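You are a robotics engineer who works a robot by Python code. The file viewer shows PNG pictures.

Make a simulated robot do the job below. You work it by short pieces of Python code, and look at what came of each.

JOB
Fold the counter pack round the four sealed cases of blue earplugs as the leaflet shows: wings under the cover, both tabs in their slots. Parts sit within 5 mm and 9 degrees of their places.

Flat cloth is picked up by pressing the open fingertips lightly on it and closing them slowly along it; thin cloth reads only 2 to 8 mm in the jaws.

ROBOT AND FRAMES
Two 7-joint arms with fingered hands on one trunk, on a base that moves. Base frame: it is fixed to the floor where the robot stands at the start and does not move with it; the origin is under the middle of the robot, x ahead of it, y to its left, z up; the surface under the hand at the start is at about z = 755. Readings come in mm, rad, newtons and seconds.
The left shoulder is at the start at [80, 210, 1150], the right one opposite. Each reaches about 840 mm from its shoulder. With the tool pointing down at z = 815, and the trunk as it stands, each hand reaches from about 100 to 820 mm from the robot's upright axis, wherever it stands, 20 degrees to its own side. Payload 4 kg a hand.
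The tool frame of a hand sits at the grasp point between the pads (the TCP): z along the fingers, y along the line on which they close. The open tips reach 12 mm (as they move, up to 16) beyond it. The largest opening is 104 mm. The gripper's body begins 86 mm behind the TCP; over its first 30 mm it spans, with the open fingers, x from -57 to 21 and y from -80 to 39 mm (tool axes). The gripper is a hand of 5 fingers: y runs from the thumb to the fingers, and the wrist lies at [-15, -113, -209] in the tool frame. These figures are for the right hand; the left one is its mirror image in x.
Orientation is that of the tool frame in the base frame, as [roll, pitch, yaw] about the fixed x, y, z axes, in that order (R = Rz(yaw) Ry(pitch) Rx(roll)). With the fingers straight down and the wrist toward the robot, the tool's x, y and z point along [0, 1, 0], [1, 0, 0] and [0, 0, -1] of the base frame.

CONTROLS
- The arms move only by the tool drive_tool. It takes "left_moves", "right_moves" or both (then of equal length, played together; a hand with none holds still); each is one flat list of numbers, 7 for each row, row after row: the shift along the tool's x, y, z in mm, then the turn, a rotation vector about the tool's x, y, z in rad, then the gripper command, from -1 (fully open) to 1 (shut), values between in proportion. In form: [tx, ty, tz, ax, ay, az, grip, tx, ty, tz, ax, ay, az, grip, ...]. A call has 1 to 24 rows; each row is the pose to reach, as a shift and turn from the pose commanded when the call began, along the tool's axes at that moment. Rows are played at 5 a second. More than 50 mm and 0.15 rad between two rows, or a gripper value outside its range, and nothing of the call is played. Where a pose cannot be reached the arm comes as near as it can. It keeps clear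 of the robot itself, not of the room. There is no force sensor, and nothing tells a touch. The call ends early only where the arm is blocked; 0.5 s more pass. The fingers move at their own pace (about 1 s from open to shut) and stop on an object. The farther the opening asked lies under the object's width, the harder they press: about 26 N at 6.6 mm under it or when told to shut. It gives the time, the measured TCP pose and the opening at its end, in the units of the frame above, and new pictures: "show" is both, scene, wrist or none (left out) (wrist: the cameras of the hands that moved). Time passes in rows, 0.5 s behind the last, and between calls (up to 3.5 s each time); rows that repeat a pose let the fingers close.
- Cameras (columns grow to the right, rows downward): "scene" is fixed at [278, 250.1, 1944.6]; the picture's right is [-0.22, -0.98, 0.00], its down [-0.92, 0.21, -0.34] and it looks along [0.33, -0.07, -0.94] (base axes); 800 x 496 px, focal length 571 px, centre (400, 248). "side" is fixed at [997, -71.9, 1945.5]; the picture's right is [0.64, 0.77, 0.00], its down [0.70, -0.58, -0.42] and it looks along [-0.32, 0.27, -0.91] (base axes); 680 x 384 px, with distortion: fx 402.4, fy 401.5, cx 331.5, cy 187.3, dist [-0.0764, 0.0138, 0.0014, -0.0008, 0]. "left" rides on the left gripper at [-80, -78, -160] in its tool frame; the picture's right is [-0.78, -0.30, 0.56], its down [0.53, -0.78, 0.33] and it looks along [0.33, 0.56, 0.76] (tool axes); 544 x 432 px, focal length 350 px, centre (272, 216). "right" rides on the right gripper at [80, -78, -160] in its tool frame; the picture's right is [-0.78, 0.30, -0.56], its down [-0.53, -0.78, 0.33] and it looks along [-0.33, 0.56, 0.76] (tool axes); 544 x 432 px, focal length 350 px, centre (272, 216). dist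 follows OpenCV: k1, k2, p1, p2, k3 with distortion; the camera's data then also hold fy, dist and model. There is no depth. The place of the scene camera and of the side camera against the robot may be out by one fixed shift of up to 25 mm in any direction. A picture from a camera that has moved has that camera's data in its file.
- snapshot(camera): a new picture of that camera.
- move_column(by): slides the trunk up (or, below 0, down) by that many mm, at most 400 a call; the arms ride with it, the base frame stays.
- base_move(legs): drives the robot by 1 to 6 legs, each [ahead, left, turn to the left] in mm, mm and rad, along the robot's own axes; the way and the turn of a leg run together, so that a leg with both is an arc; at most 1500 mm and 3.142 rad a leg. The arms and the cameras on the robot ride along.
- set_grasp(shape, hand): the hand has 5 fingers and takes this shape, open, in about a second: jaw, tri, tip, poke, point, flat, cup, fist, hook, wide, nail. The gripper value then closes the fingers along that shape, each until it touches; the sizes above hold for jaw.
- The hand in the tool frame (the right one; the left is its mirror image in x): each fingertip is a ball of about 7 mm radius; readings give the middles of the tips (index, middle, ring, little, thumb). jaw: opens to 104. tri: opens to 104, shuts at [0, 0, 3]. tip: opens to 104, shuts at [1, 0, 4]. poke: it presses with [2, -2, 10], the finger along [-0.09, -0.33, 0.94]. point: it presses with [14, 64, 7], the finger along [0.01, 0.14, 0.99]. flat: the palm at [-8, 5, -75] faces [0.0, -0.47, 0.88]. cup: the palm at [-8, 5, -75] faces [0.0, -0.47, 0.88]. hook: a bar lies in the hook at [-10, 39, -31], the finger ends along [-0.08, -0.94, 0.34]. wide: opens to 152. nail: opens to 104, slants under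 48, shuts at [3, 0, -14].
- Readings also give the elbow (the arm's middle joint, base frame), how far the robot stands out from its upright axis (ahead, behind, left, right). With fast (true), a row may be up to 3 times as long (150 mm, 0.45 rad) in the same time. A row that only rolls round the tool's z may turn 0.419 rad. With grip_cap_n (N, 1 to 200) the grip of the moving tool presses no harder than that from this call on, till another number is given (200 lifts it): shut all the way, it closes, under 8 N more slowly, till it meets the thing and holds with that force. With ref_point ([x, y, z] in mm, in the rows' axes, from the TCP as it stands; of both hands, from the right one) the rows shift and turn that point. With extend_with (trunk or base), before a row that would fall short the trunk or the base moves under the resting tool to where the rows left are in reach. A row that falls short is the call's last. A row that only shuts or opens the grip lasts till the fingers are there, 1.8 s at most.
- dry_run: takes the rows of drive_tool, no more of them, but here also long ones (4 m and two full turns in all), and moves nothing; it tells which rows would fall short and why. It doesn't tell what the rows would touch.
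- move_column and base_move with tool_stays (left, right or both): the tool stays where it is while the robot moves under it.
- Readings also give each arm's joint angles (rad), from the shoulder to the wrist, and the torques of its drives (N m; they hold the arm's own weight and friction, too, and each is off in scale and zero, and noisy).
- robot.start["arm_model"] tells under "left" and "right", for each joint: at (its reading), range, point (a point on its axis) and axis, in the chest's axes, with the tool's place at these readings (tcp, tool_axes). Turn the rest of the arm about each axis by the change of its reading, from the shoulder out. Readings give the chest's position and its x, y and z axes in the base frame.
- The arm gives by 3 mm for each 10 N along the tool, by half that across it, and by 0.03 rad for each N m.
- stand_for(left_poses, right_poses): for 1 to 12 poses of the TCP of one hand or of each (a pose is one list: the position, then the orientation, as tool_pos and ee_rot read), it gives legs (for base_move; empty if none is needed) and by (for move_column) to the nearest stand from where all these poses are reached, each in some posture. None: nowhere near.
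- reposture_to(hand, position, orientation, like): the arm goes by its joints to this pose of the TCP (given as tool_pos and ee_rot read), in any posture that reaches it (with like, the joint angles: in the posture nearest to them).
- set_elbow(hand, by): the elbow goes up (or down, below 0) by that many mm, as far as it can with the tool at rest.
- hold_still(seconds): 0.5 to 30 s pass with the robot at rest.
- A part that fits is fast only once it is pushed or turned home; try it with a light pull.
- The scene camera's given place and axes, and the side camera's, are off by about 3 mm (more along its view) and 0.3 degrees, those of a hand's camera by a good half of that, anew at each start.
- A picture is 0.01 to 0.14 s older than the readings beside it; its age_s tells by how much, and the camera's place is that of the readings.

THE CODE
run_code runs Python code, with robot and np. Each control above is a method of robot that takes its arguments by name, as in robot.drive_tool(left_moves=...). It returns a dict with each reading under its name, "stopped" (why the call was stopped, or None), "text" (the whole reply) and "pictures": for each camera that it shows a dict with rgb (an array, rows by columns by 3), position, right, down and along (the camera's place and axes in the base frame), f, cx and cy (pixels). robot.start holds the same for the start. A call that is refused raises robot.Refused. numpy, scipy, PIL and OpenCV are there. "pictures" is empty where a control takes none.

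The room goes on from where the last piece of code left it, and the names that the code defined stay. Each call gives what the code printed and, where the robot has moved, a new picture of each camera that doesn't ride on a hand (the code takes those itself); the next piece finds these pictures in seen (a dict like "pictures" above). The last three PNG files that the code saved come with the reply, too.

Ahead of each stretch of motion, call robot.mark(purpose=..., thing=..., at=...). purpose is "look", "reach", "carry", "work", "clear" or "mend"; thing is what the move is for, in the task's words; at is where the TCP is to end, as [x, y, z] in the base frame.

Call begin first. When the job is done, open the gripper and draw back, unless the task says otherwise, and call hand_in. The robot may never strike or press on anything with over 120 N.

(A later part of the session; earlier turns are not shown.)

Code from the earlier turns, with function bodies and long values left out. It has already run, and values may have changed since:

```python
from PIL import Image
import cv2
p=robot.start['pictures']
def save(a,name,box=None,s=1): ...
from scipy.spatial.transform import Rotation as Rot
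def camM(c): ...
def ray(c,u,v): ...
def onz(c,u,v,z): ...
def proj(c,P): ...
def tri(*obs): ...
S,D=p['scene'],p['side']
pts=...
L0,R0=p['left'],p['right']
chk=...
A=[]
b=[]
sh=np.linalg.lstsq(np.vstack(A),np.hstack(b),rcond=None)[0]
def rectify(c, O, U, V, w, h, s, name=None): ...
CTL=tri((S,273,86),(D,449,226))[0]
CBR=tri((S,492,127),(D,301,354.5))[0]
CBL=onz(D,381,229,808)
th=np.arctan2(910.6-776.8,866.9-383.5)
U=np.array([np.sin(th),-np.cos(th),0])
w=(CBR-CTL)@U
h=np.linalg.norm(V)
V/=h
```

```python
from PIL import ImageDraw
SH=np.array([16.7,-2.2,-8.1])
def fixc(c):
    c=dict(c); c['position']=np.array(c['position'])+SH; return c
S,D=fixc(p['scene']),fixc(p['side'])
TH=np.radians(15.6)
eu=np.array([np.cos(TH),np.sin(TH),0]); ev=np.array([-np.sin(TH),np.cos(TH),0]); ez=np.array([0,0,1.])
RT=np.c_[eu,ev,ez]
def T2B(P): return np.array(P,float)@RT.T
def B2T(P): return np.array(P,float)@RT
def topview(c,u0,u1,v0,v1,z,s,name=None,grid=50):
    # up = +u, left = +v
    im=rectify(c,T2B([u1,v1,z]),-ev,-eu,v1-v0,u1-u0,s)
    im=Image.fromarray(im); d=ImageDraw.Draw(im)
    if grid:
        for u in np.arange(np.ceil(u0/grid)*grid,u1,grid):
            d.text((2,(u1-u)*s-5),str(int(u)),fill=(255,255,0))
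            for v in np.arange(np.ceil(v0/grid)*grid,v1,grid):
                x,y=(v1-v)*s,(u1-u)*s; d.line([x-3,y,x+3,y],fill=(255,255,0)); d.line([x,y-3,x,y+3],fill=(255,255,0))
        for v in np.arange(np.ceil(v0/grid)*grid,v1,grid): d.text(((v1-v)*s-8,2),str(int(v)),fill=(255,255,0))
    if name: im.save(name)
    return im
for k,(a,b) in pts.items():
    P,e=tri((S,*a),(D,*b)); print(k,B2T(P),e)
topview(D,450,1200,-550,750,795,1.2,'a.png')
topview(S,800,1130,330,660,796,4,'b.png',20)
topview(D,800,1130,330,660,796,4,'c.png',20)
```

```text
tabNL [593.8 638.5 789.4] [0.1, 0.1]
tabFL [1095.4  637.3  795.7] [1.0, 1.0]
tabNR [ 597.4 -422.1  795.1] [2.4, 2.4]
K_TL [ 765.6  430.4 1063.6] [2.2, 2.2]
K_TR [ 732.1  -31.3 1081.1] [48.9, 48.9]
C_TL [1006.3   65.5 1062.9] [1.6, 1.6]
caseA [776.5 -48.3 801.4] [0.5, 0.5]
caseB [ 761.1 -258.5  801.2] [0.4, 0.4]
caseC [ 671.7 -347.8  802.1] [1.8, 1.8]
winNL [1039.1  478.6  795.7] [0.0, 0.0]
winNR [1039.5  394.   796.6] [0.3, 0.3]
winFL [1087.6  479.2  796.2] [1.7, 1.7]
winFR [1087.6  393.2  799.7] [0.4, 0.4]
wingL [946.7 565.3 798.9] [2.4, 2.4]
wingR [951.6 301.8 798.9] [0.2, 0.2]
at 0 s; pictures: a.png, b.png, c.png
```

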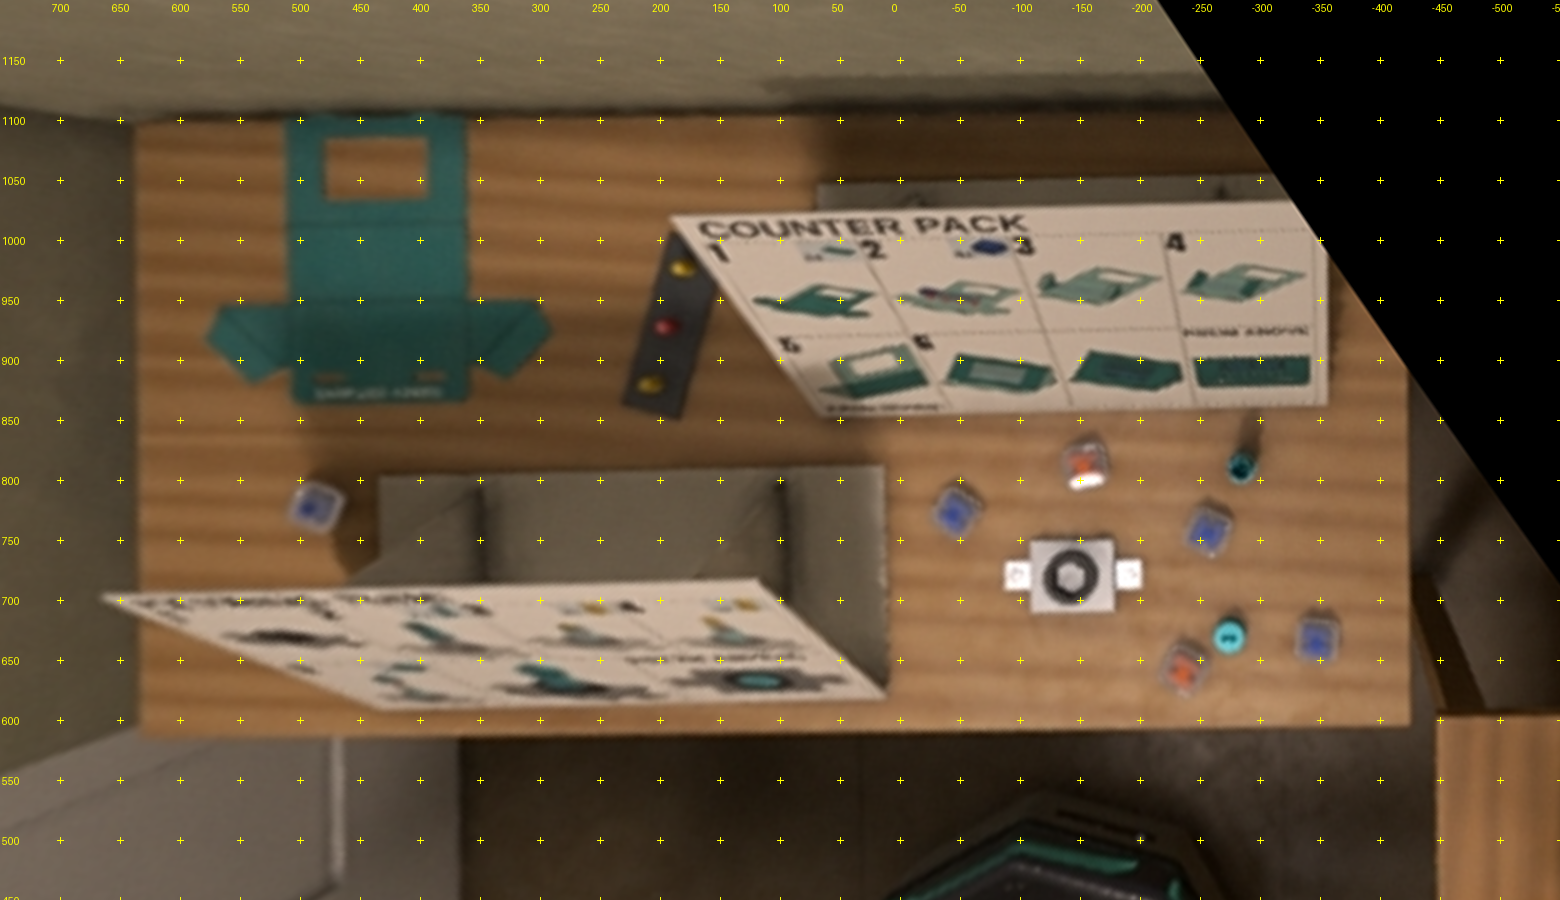

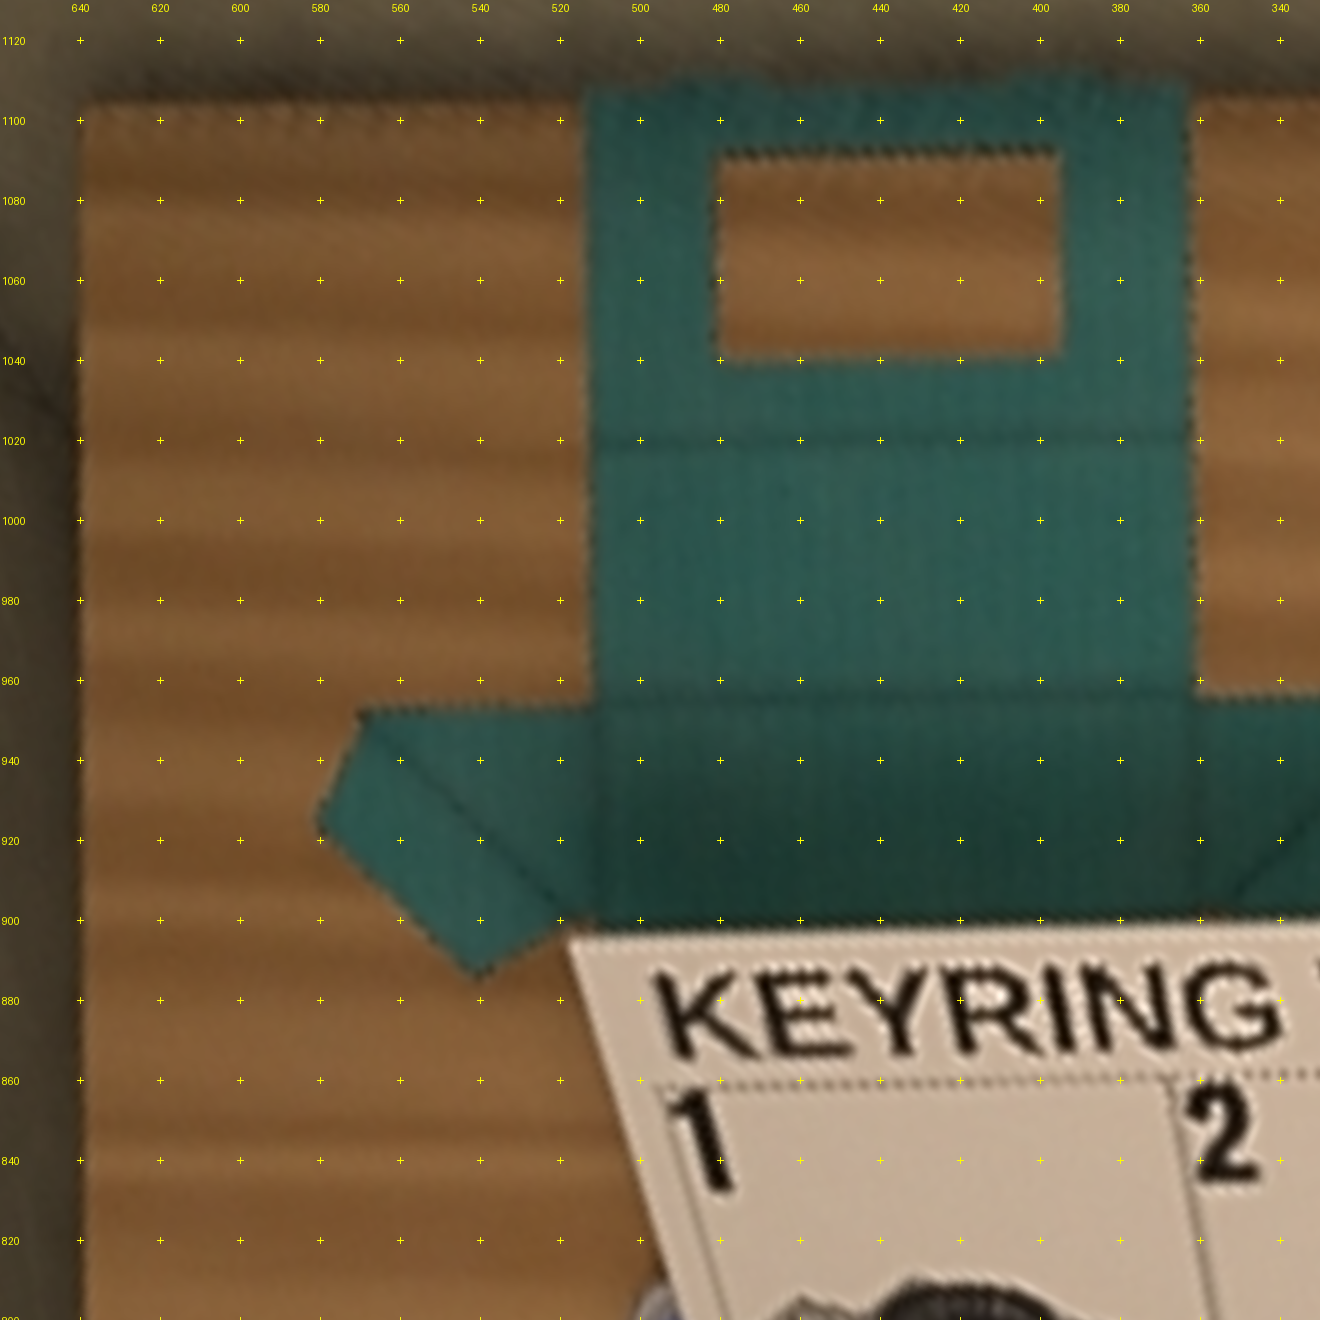

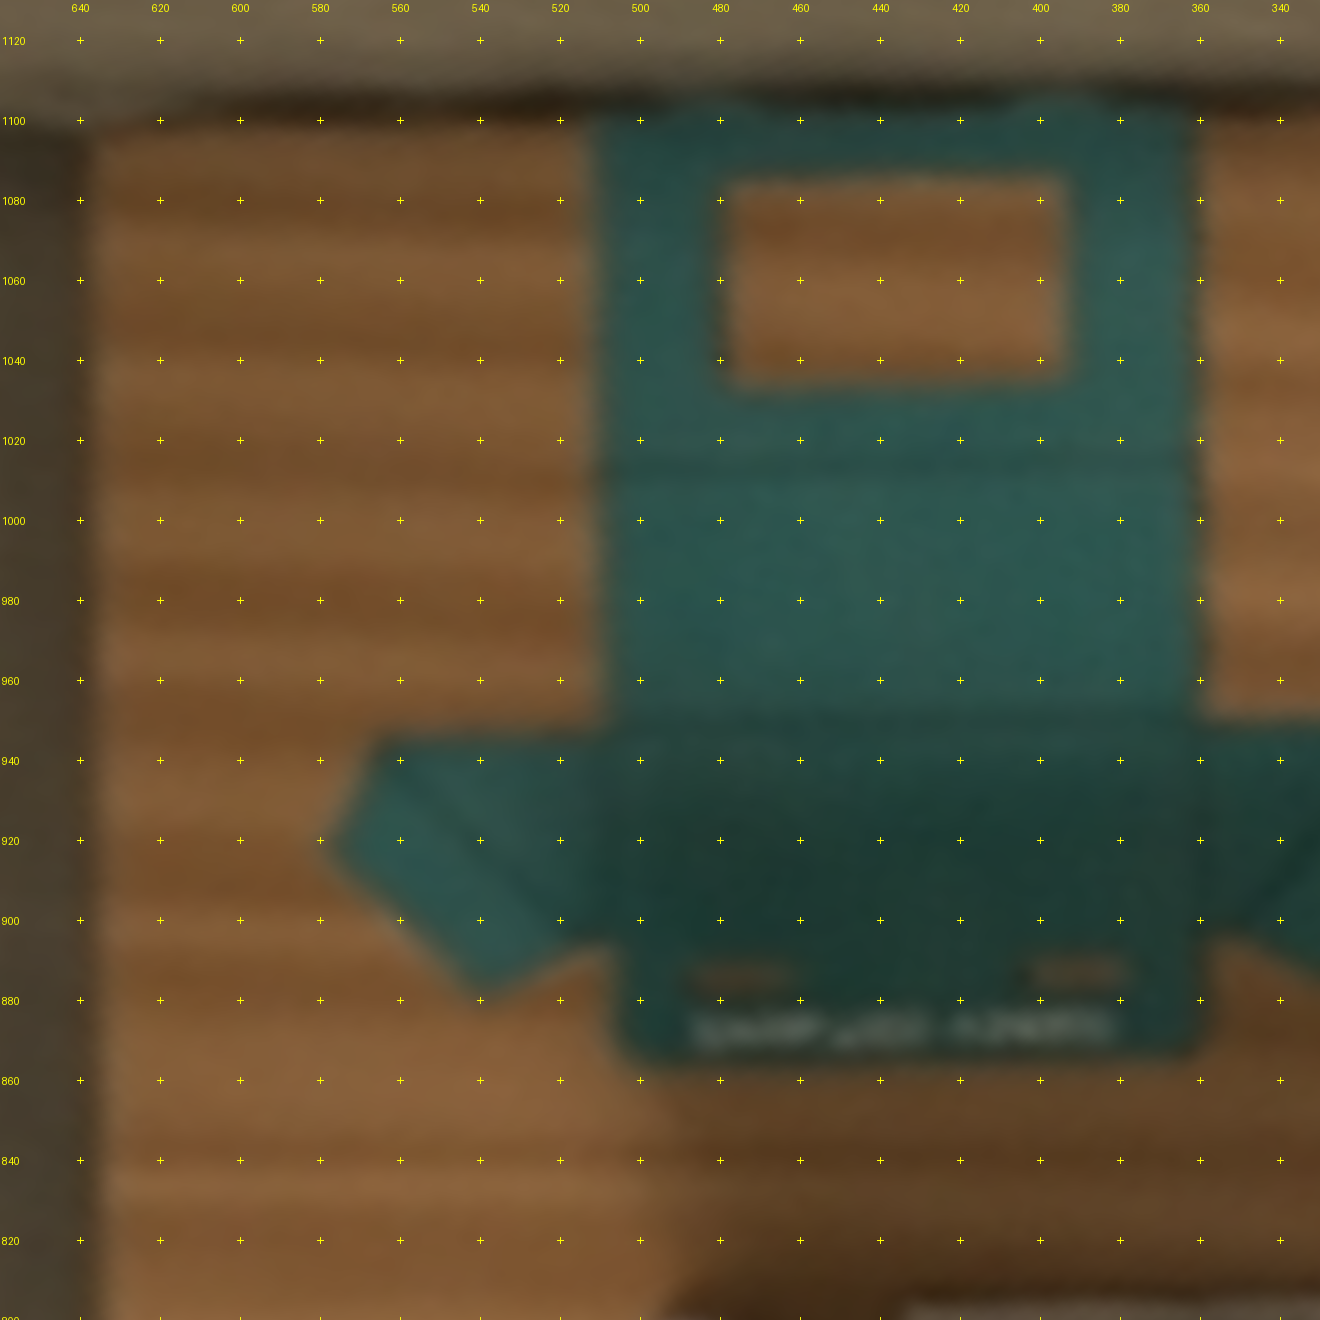

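```python
topview(D,-600,1300,-900,1100,0,0.7,'a.png',100)
topview(S,-100,1300,-900,1100,0,0.7,'b.png',100)
im=np.asarray(p['side']['rgb']).astype(float); save(255*(im/255)**0.55,'c.png',None,2.2)
```

```text
at 0 s; pictures: a.png, b.png, c.png
```

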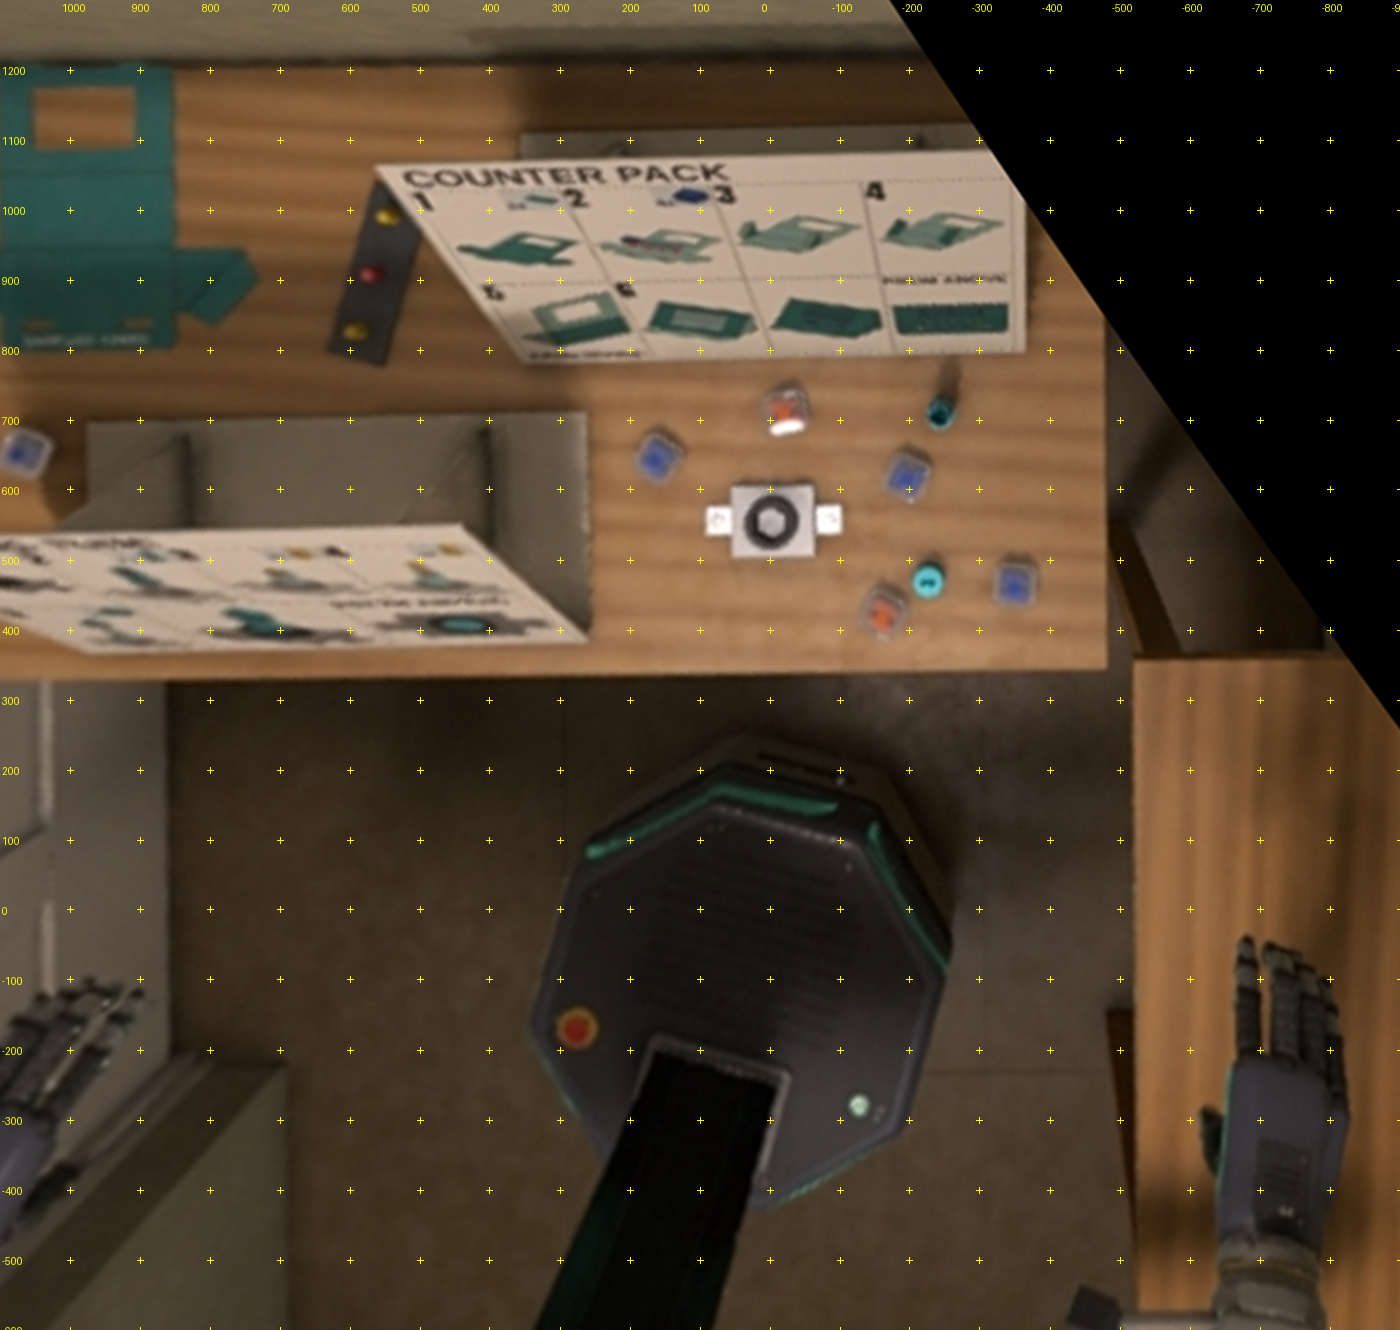

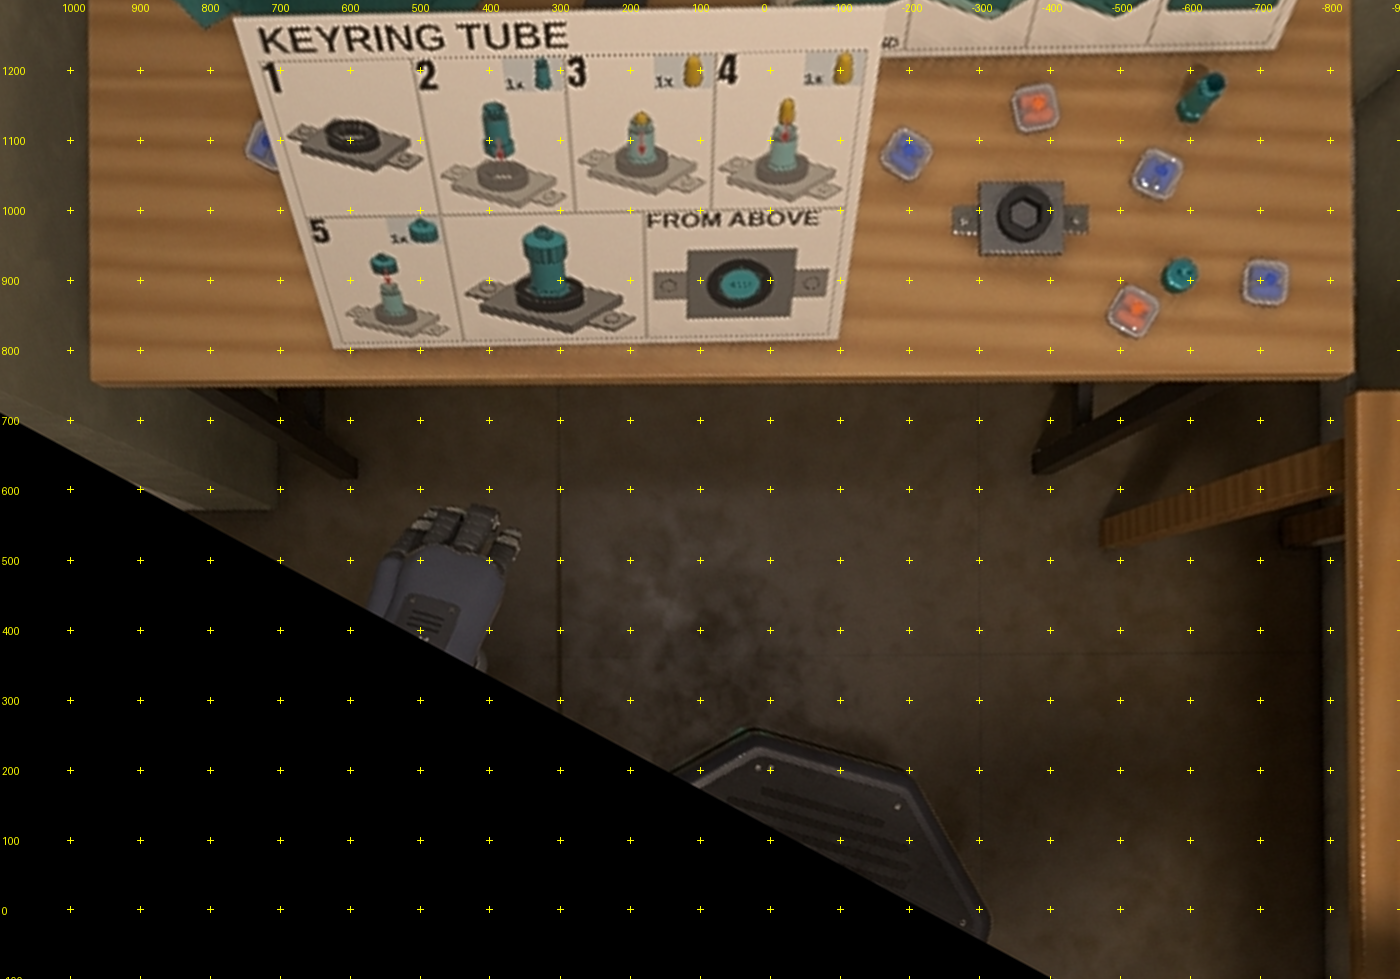

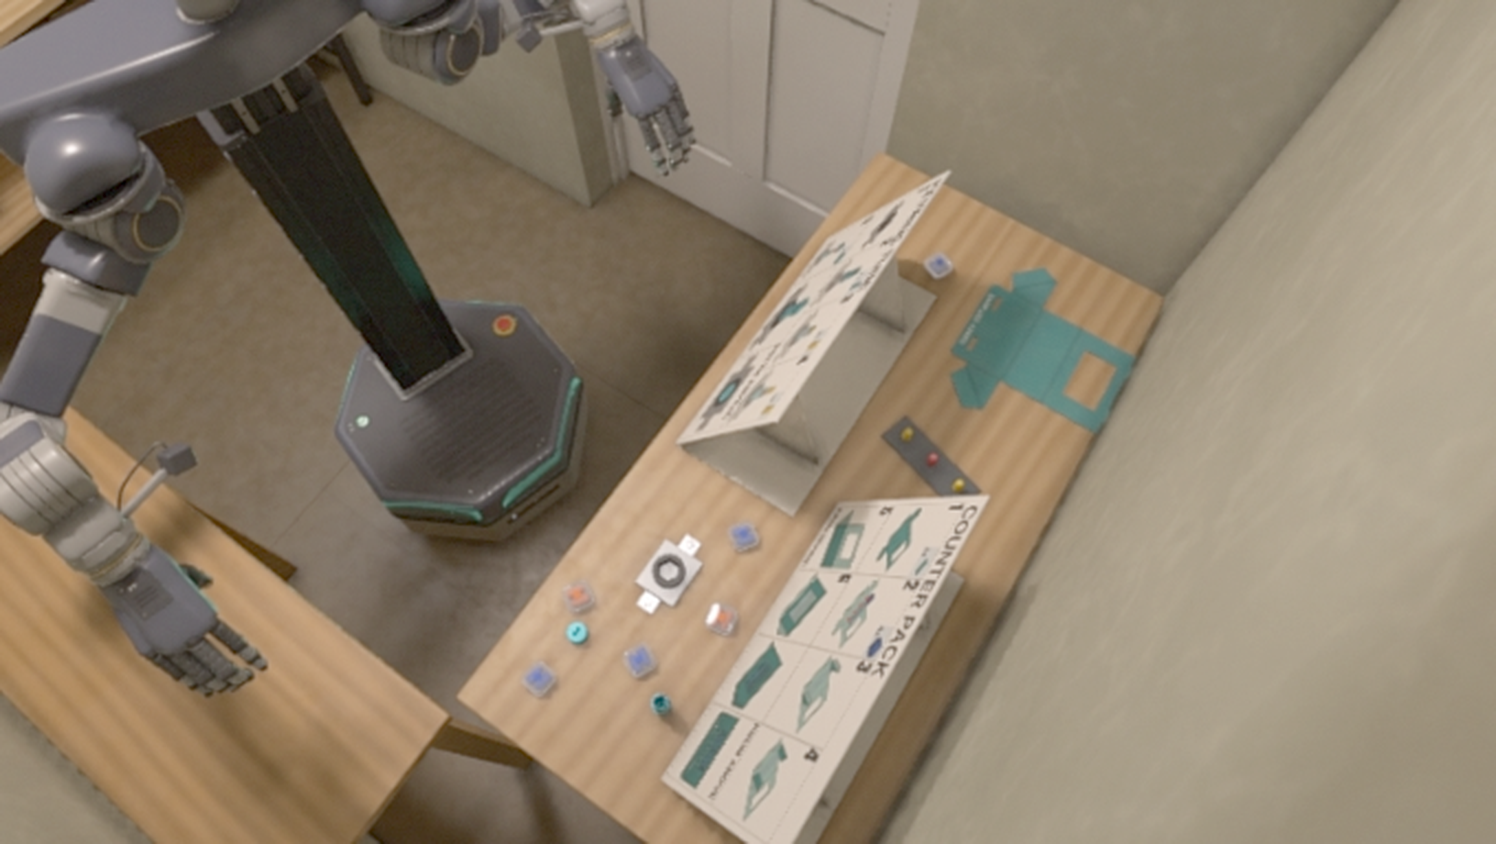

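```python
a=np.asarray(topview(R0,640,705,-380,-315,805,8,None,10)); 
b=np.asarray(topview(S,640,705,-380,-315,805,8,None,10))
c=np.asarray(topview(S,730,795,-290,-225,805,8,None,10))
d=np.asarray(topview(S,745,810,-80,-15,805,8,None,10))
e=np.asarray(topview(D,745,810,450,515,805,8,None,10))
f=np.asarray(topview(S,745,810,450,515,805,8,None,10))
Image.fromarray(np.vstack([np.hstack([a,b,c]),np.hstack([d,e,f])])).save('a.png')
AM=robot.start['arm_model']
def fk(side,q,chest,CR):
    m=AM[side]; Rr=np.eye(3); t=np.zeros(3); P=[];Ax=[]
    for i in range(7):
        pt=np.array(m['point'][i]); ax=np.array(m['axis'][i]); ax=ax/np.linalg.norm(ax)
        P.append(Rr@pt+t); Ax.append(Rr@ax)
        Ri=Rot.from_rotvec(ax*(q[i]-m['at'][i])).as_matrix()
        t=Rr@(pt-Ri@pt)+t; Rr=Rr@Ri
    tcp=Rr@np.array(m['tcp'])+t; Rt=Rr@np.array(m['tool_axes']).T
    return chest+CR@tcp, CR@Rt, chest+np.array(P)@CR.T, np.array(Ax)@CR.T
st=robot.start
for s in ('left','right'):
    tcp,Rt,P,Ax=fk(s,st[s+'_joint angles'],np.array(st['chest position']),np.array(st['chest axes']).T)
    print(tcp,P,(P[5:]-tcp)@Rt, Ax[5:]@Rt*100)
im=np.asarray(p['side']['rgb']).astype(float); save(255*(im/255)**0.55,'b.png',(0,40,160,330),4)
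save(p['scene'],'c.png',(660,150,800,300),7)
```

```text
[ 288.9  369.1 1015.1] [[  80.5  210.1 1220. ]
 [  80.5  210.1 1150. ]
 [  50.7  287.  1114. ]
 [ -31.8  456.1 1018.5]
 [  32.2  419.8 1083.5]
 [ 175.5  384.4 1224.3]
 [ 217.6  384.4 1168.3]] [[  15.1 -113.4 -209.2]
 [  15.1  -71.3 -153.2]] [[-98.4 -14.2  10.7]
 [  0.  -60.2 -79.9]]
[ 529.2 -367.  1017.5] [[  80.5 -209.9 1220. ]
 [  80.5 -209.9 1150. ]
 [ 118.9 -286.3 1121.9]
 [ 192.6 -468.3 1044.7]
 [ 257.6 -429.4 1106.9]
 [ 415.8 -382.2 1226.8]
 [ 458.  -382.1 1170.9]] [[ -15.  -113.5 -209.2]
 [ -15.   -71.2 -153.3]] [[-97.3  18.5 -14. ]
 [ -0.   60.2  79.9]]
at 0 s; pictures: a.png, b.png, c.png
```

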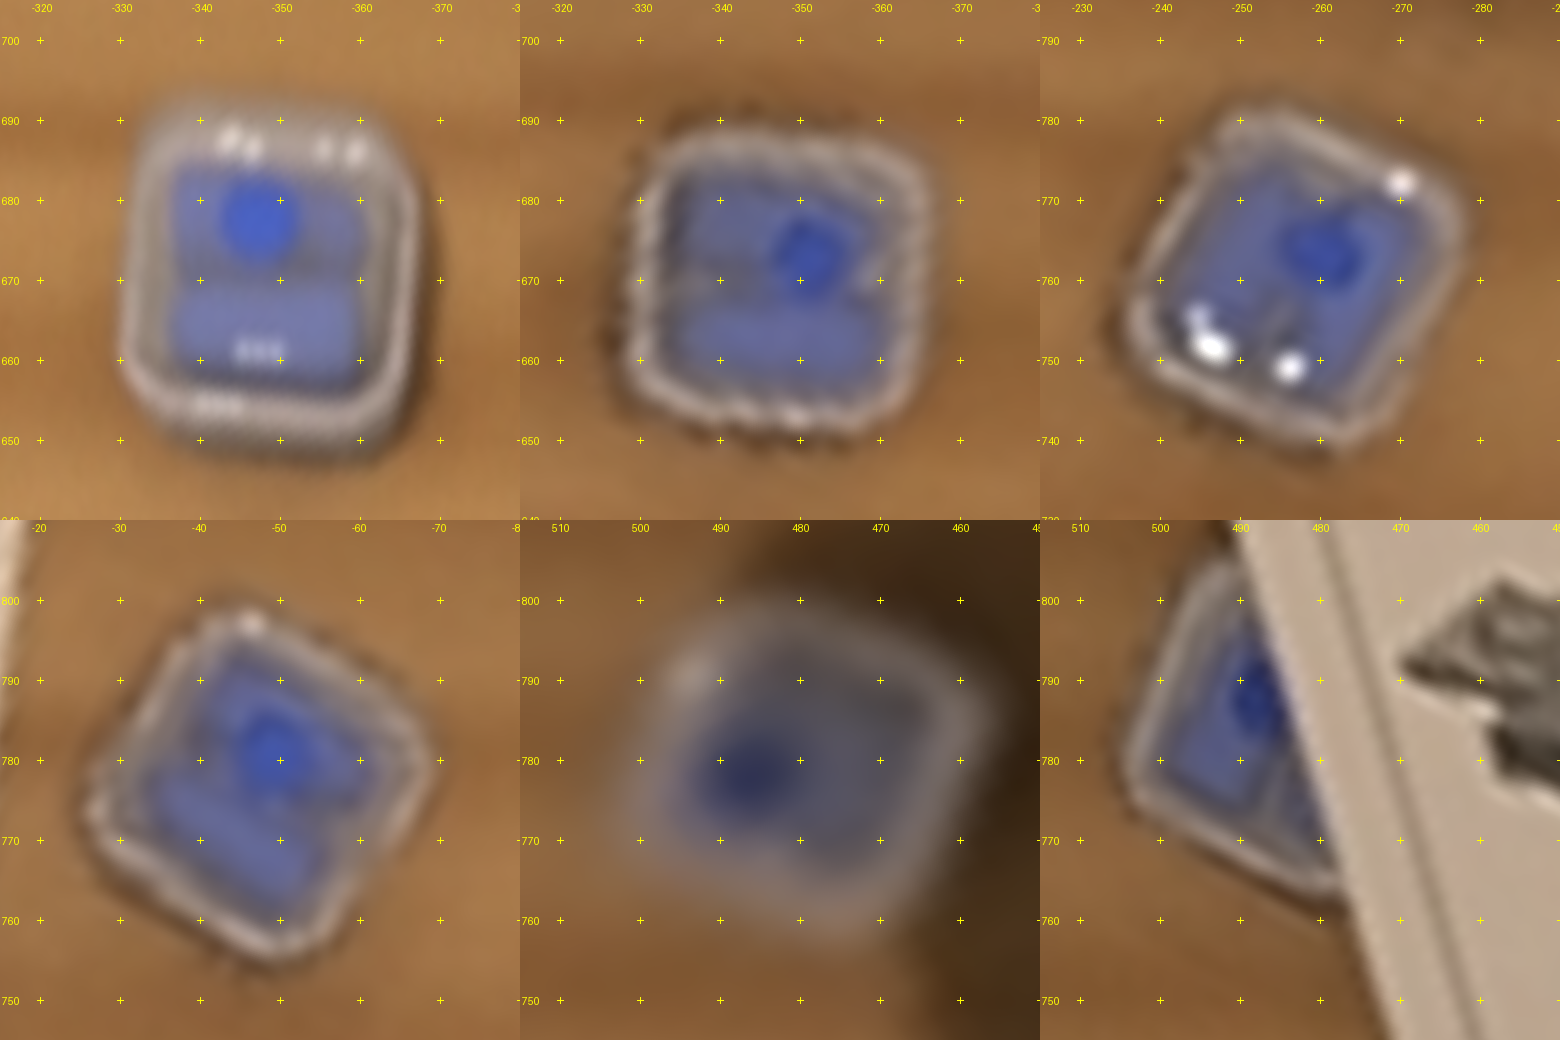

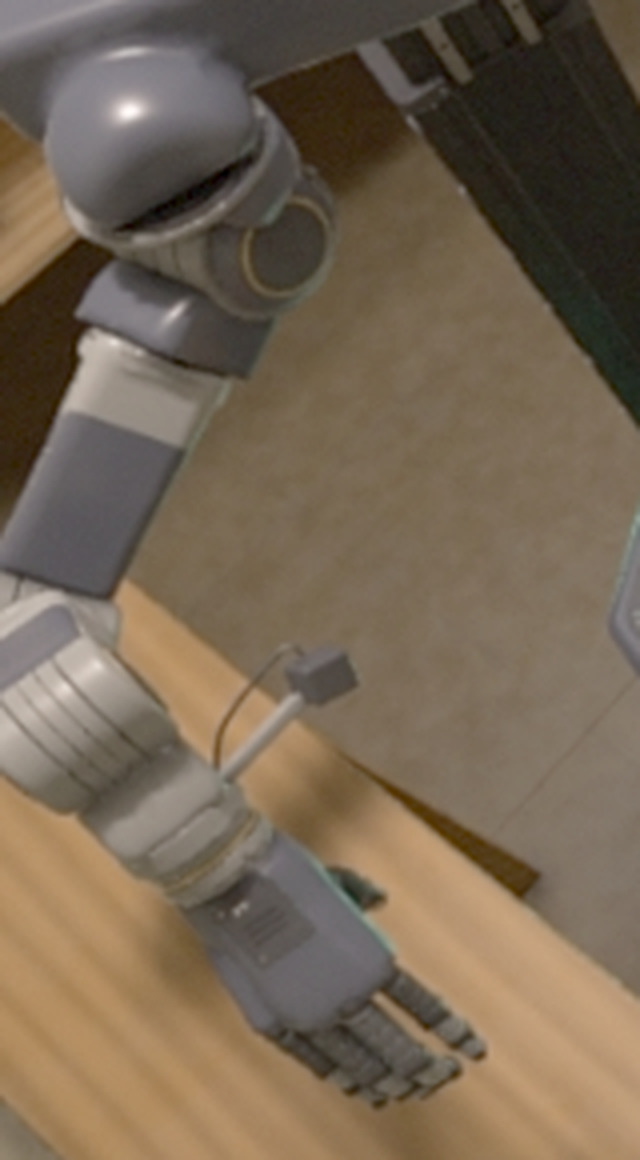

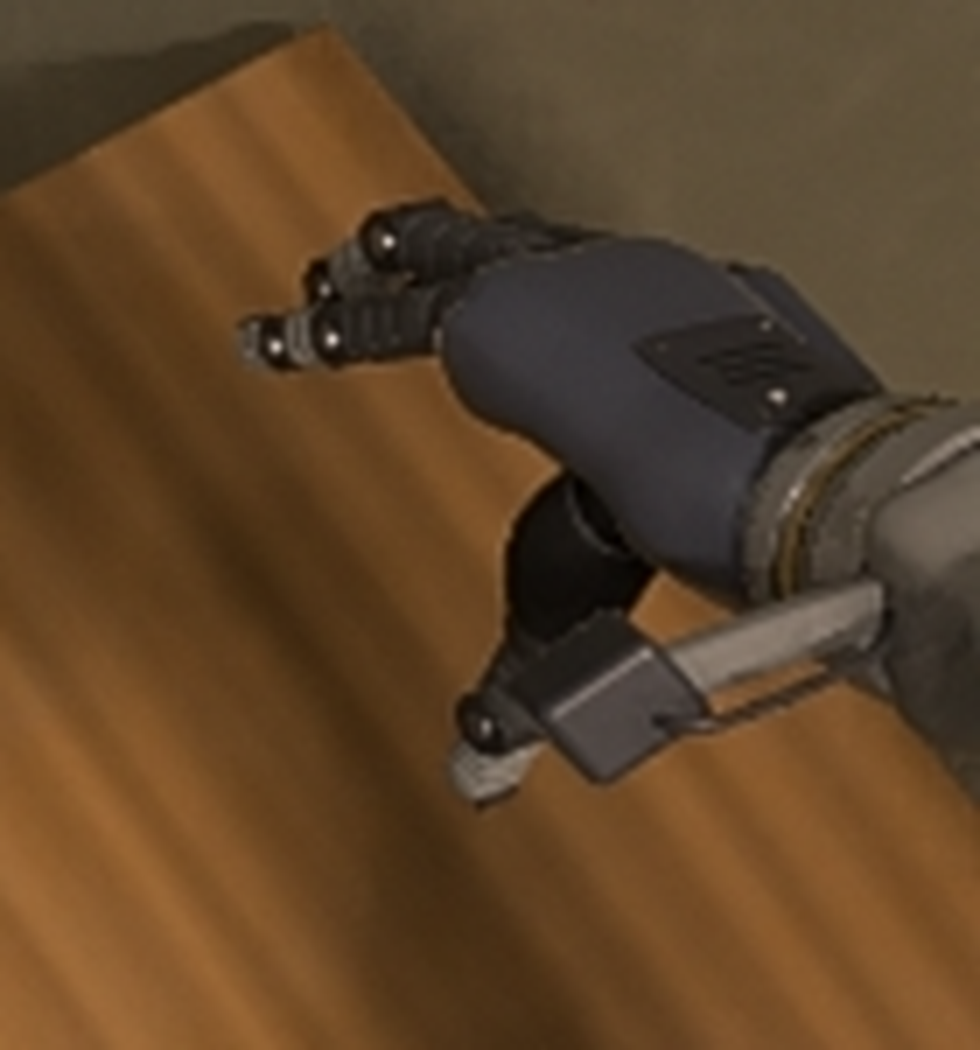

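```python
from scipy.optimize import least_squares
ZT=795.
def Rz(a): return Rot.from_euler('z',a,degrees=True).as_matrix()
def Rx(a): return Rot.from_euler('x',a,degrees=True).as_matrix()
def Ry(a): return Rot.from_euler('y',a,degrees=True).as_matrix()
RD=np.array([[0,1,0],[1,0,0],[0,0,-1.]])
def ori(yaw,roll=0,tilt=0):
    # table frame. yaw: heading of tool y; roll>0: wrist leans to the left; tilt>0: wrist leans forward (over the TCP)
    return Rz(yaw)@Ry(tilt)@Rx(-roll)@RD
def chestT(u,v,hd,z): return np.array([u,v,z]),Rz(hd)
def quad_d(P,O,U,V):
    lu,lv=np.linalg.norm(U),np.linalg.norm(V); q=P-O
    a=np.clip(q@U/lu**2,0,1); b=np.clip(q@V/lv**2,0,1)
    return np.linalg.norm(q-a[:,None]*U-b[:,None]*V,axis=1)
OBS={'K':(np.array([612,435,798.]),np.array([8,-426,0.]),np.array([155,2,266.])),
 'C':(np.array([853,69,798.]),np.array([8,-426,0.]),np.array([155,2,266.])),
 'Ks1':(np.array([700,348,798.]),np.array([95,0,0.]),np.array([0,0,110.])),
 'Ks2':(np.array([700,98,798.]),np.array([95,0,0.]),np.array([0,0,110.])),
 'wallB':(np.array([1112,-800,0.]),np.array([0,1600,0.]),np.array([0,0,2500.])),
 'wallL':(np.array([570,695,0.]),np.array([600,0,0.]),np.array([0,0,2500.])),
 'door':(np.array([-300,850,0.]),np.array([900,0,0.]),np.array([0,0,2500.])),
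 'wallR':(np.array([-600,-785,0.]),np.array([1800,0,0.]),np.array([0,0,2500.]))}
def hand_sph(side,p_,R_):
    m=np.array([1,1,1]) if side=='right' else np.array([-1,1,1])
    L=[([-15,-113,-209],52),([-15,-92,-181],42),([-15,-71,-153],38),([-15,-45,-118],36),([-5,-20,-90],30),([-32,-20,-90],28),([-2,15,-65],25),([-35,15,-65],25),([84,-84,-168],25),([40,-80,-160],12),([0,-45,-60],20)]
    return np.array([p_+R_@(np.array(a)*m) for a,r in L]),np.array([r for a,r in L],float)
def arm_sph(P):
    Sh,E,W=P[1],P[3],P[5]; t=np.linspace(0,1,7)[:,None]
    return np.vstack([Sh+(E-Sh)*t,E+(W-E)*t]),np.r_[np.full(7,56.),56,50,46,44,44,46,50]
def clear(C,r):
    best=(1e9,None)
    for k,o in OBS.items():
        d=quad_d(C,*o)-r; i=d.argmin()
        if d[i]<best[0]: best=(round(d[i]),k,int(i))
    return best
def ik(side,p_,R_,ch,q0,Eg=None,w=0.05):
    lo,hi=np.array(AM[side]['range']).T
    def f(q):
        t,Rt,P,_=fk(side,q,*ch)
        r=[t-p_,200*Rot.from_matrix(Rt@R_.T).as_rotvec()]
        r.append(w*(P[3]-Eg) if Eg is not None else 2*(q-q0))
        return np.concatenate(r)
    s=least_squares(f,np.clip(q0,lo+1e-3,hi-1e-3),bounds=(lo,hi),max_nfev=60)
    t,Rt,P,_=fk(side,s.x,*ch)
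    return s.x,np.linalg.norm(t-p_)+200*np.linalg.norm(Rot.from_matrix(Rt@R_.T).as_rotvec()),P
def swivels(side,p_,R_,ch,angs=(-30,0,30,60,90,120,150)):
    # 0 = elbow down, 90 = outward, 180 = up
    sg=1 if side=='left' else -1
    Sh=ch[0]+ch[1]@np.array([78,210*sg,0]); W=p_+R_@np.array([15*sg,-113,-209]); d=np.linalg.norm(W-Sh); n=(W-Sh)/d
    if d>600: return 'far %d'%d
    out=ch[1]@np.array([0,sg,0.]); dn=-ez-n*(-ez@n); dn/=np.linalg.norm(dn); o=np.cross(n,dn); o*=np.sign(o@out)
    rad=np.sqrt(301**2-d*d/4); res=[]
    for a in angs:
        E=(Sh+W)/2+rad*(np.cos(np.radians(a))*dn+np.sin(np.radians(a))*o)
        Pp=np.zeros((7,3));Pp[1]=Sh;Pp[3]=E;Pp[5]=W
        q,e,P=ik(side,p_,R_,ch,np.array(AM[side]['at']),E,0.02)
        c=clear(*arm_sph(Pp)); ok=e<3 and np.linalg.norm(P[3]-E)<30
        res.append('%d:%s%d%s'%(a,'' if ok else 'X',c[0],c[1]))
    return 'd=%d hand%s '%(d,clear(*hand_sph(side,p_,R_)))+' '.join(res)
A3=lambda *a: np.array(a,float)
for z in (1330,1400):
    ch=chestT(366,-102,-15.6,z); print('stand1',z)
    print('L B',swivels('left',A3(761,-258,806),ori(-28),ch))
    print('R C',swivels('right',A3(672,-348,806),ori(-5),ch))
    for stand in ((470,250,10),(520,250,0)):
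        ch=chestT(*stand,z); print('stand2',stand,z)
        print('L #1',swivels('left',A3(932,489,808),ori(0),ch))
        print('L #3',swivels('left',A3(932,418,808),ori(0,20),ch))
        print('L D',swivels('left',A3(779,480,808),ori(-23,20),ch))
        print('R #2',swivels('right',A3(932,454,808),ori(90),ch))
        print('R A',swivels('right',A3(776,-48,808),ori(58),ch))
        print('R cover',swivels('right',A3(1060,380,808),ori(70),ch))
        print('L cover',swivels('left',A3(1060,500,808),ori(0),ch))
```

```text
stand1 1330
L B d=449 hand(71, 'C', 7) -30:154K 0:115K 30:X71K 60:X33K 90:X40K 120:X97K 150:X155K
R C d=360 hand(164, 'C', 6) -30:321C 0:321C 30:300wallR 60:X200wallR 90:X152wallR 120:X167wallR 150:X242wallR
stand2 (470, 250, 10) 1330
L #1 d=440 hand(44, 'K', 0) -30:-17K 0:16K 30:X37K 60:X-17wallL 90:X-52wallL 120:X-33wallL 150:X36wallL
L #3 d=453 hand(50, 'K', 0) -30:-19K 0:14K 30:X39K 60:X-11wallL 90:X-45wallL 120:X-26wallL 150:X40wallL
L D d=407 hand(39, 'K', 8) -30:42wallL 0:42wallL 30:42wallL 60:27wallL 90:-29wallL 120:X-50wallL 150:X-48wallL
R #2 d=557 hand(64, 'Ks1', 8) -30:-41K 0:-32K 30:-27K 60:12K 90:66K 120:95K 150:X100K
R A d=403 hand(49, 'C', 7) -30:X12K 0:X58K 30:X99K 60:X113K 90:X113K 120:113K 150:X113K
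R cover d=589 hand(-11, 'wallB', 7) -30:8K 0:2K 30:13K 60:27wallB 90:27wallB 120:27wallB 150:27wallB
L cover d=539 hand(12, 'wallB', 6) -30:-32K 0:12K 30:X58K 60:X35wallL 90:X13wallL 120:X27wallL 150:X73wallL
stand2 (520, 250, 0) 1330
L #1 d=385 hand(44, 'K', 0) -30:X-29K 0:8K 30:35K 60:-21wallL 90:-42wallL 120:X-54wallL 150:X12wallL
L #3 d=400 hand(50, 'K', 0) -30:X-31K 0:6K 30:37K 60:-16wallL 90:-49wallL 120:X-52wallL 150:X16wallL
L D d=376 hand(39, 'K', 8) -30:26K 0:42wallL 30:42wallL 60:42wallL 90:3wallL 120:-47wallL 150:X-54wallL
R #2 d=557 hand(64, 'Ks1', 8) -30:X-38K 0:-38K 30:-28K 60:18K 90:74K 120:100K 150:X104K
R A d=389 hand(49, 'C', 7) -30:X10K 0:X58K 30:X99K 60:X113K 90:X113K 120:113K 150:X113K
R cover d=584 hand(-11, 'wallB', 7) -30:1K 0:-6K 30:9K 60:27wallB 90:27wallB 120:27wallB 150:X27wallB
L cover d=472 hand(12, 'wallB', 6) -30:-32K 0:1K 30:X64K 60:X1wallL 90:X-33wallL 120:X-18wallL 150:X43wallL
stand1 1400
L B d=500 hand(71, 'C', 7) -30:156K 0:131K 30:X97K 60:X69K 90:X72K 120:X116K 150:X158K
R C d=423 hand(164, 'C', 6) -30:321C 0:321C 30:X311wallR 60:X222wallR 90:X178wallR 120:X191wallR 150:X257wallR
stand2 (470, 250, 10) 1400
L #1 d=493 hand(44, 'K', 0) -30:-7K 0:19K 30:X33K 60:X10wallL 90:X-20wallL 120:X-4wallL 150:X46K
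L #3 d=506 hand(50, 'K', 0) -30:-10K 0:16K 30:X35K 60:X19wallL 90:X-9wallL 120:X5wallL 150:X46K
L D d=466 hand(39, 'K', 8) -30:X42wallL 0:42wallL 30:42wallL 60:35wallL 90:-15wallL 120:X-45wallL 150:X-56wallL
R #2 d=599 hand(64, 'Ks1', 8) -30:35K 0:36K 30:41K 60:49K 90:58K 120:65K 150:67K
R A d=459 hand(49, 'C', 7) -30:X33K 0:X70K 30:X101K 60:X113K 90:X113K 120:113K 150:X113K
R cover far 629
L cover d=582 hand(12, 'wallB', 6) -30:14K 0:27K 30:52K 60:74K 90:X71wallL 120:X78wallL 150:X102K
stand2 (520, 250, 0) 1400
L #1 d=444 hand(44, 'K', 0) -30:X-20K 0:12K 30:32K 60:2wallL 90:-42wallL 120:X-33wallL 150:X28wallL
L #3 d=459 hand(50, 'K', 0) -30:X-23K 0:9K 30:34K 60:8wallL 90:-33wallL 120:X-24wallL 150:X33wallL
L D d=439 hand(39, 'K', 8) -30:42wallL 0:42wallL 30:42wallL 60:42wallL 90:10wallL 120:-49wallL 150:X-42wallL
R #2 d=599 hand(64, 'Ks1', 8) -30:36K 0:37K 30:43K 60:53K 90:62K 120:70K 150:72K
R A d=447 hand(49, 'C', 7) -30:X31K 0:X70K 30:X101K 60:X113K 90:X113K 120:113K 150:X113K
R cover far 624
L cover d=521 hand(12, 'wallB', 6) -30:-23K 0:5K 30:56K 60:X31wallL 90:3wallL 120:X14wallL 150:X62wallL
at 0 s; pictures: none, as the robot has not moved
```

```python
def sw_geo(side,p_,R_,ch,angs):
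    sg=1 if side=='left' else -1
    Sh=ch[0]+ch[1]@np.array([78,210*sg,0]); W=p_+R_@np.array([15*sg,-113,-209]); d=np.linalg.norm(W-Sh); n=(W-Sh)/d
    if d>590: return None
    dn=-ez-n*(-ez@n); dn/=np.linalg.norm(dn); o=np.cross(n,dn)*sg*-1
    o*=np.sign(o@np.cross(ez,n)*sg)
    rad=np.sqrt(301**2-d*d/4); res=[]
    for a in angs:
        Pp=np.zeros((7,3));Pp[1]=Sh;Pp[3]=(Sh+W)/2+rad*(np.cos(np.radians(a))*dn+np.sin(np.radians(a))*o);Pp[5]=W
        res.append(clear(*arm_sph(Pp))[0])
    return res
LP=[(A3(932,489,808),ori(0,10)),(A3(932,418,808),ori(0,28)),(A3(779,480,808),ori(-23,12)),(A3(884,540,800),ori(0,0)),(A3(930,500,870),ori(0,10))]
RP=[(A3(932,454,808),ori(90)),(A3(932,382,808),ori(90)),(A3(925,290,800),ori(95)),(A3(930,370,870),ori(90))]
out=[]
for u in (440,480,520):
  for v in (200,240,280,320):
    for hd in (0,15,30,45):
      for z in (1330,1370,1410,1450):
        ch=chestT(u,v,hd,z)
        l=[sw_geo('left',*x,ch,(0,20,40,60)) for x in LP]; r=[sw_geo('right',*x,ch,(0,30,60,90)) for x in RP]
        if any(x is None for x in l+r): continue
        l=np.min(l,0); r=np.min(r,0)
        out.append((min(l[:3].min(),r[2:].min())+0.2*r[1]+0.1*l[3],u,v,hd,z,l,r))
out.sort(key=lambda x:-x[0])
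for o in out[:20]: print(o)
print(robot.dry_run(right_moves=[0,0,50,0,0,0,-1])['text'])
```

```text
(np.float64(37.900000000000006), 520, 240, 30, 1450, array([34, 44, 53, 17]), array([-7, 11, 51, 47]))
(np.float64(33.7), 520, 200, 30, 1450, array([25, 34, 42, 49]), array([-4, 19, 47, 45]))
(np.float64(29.900000000000002), 520, 240, 30, 1410, array([32, 47, 55,  3]), array([-34, -12,  35,  42]))
(np.float64(29.299999999999997), 480, 200, 30, 1410, array([26, 36, 45, 49]), array([-33,  -8,  35,  44]))
(np.float64(28.8), 520, 240, 45, 1410, array([32, 40, 48, 36]), array([-29, -19,  29,  44]))
(np.float64(27.1), 520, 280, 30, 1450, array([ 43,  53,  28, -17]), array([-8,  4, 43, 51]))
(np.float64(26.5), 520, 240, 15, 1410, array([29, 47, 52, -9]), array([-32,  -8,  35,  45]))
(np.float64(25.200000000000003), 480, 240, 30, 1410, array([34, 45, 55, 16]), array([-33, -17,  27,  47]))
(np.float64(23.9), 520, 200, 30, 1410, array([22, 36, 49, 39]), array([-33, -10,  42,  36]))
(np.float64(20.0), 520, 200, 45, 1370, array([21, 34, 45, 54]), array([-45, -32,  29,  29]))
(np.float64(19.1), 520, 200, 15, 1410, array([17, 35, 51, 33]), array([-27,  -6,  45,  43]))
(np.float64(17.6), 480, 200, 30, 1370, array([24, 38, 51, 38]), array([-43, -36,  21,  39]))
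(np.float64(15.200000000000001), 520, 280, 15, 1450, array([ 42,  56,  17, -36]), array([-5,  9, 44, 52]))
(np.float64(14.9), 520, 200, 30, 1370, array([20, 37, 54, 29]), array([-40, -40,  38,  28]))
(np.float64(14.499999999999998), 520, 200, 30, 1330, array([19, 38, 57, 21]), array([-48, -33,  32,  21]))
(np.float64(14.399999999999999), 520, 200, 45, 1330, array([19, 35, 50, 46]), array([-44, -46,  24,  23]))
(np.float64(12.7), 480, 280, 30, 1410, array([ 43,  55,  29, -17]), array([-30, -23,  19,  50]))
(np.float64(12.5), 520, 240, 30, 1370, array([31, 48, 48, -7]), array([-47, -34,  20,  35]))
(np.float64(12.5), 520, 280, 30, 1410, array([ 42,  56,  20, -33]), array([-31, -21,  25,  46]))
(np.float64(12.3), 480, 200, 15, 1370, array([19, 37, 55, 25]), array([-42, -31,  16,  43]))
every row is in reach
right fingertips at the last pose, as now bent (base frame): [[587.0, -361.0, 964.0], [588.0, -378.0, 963.0], [588.0, -395.0, 967.0], [586.0, -410.0, 986.0], [470.0, -367.0, 965.0]]
at 0 s; pictures: scene, side
```

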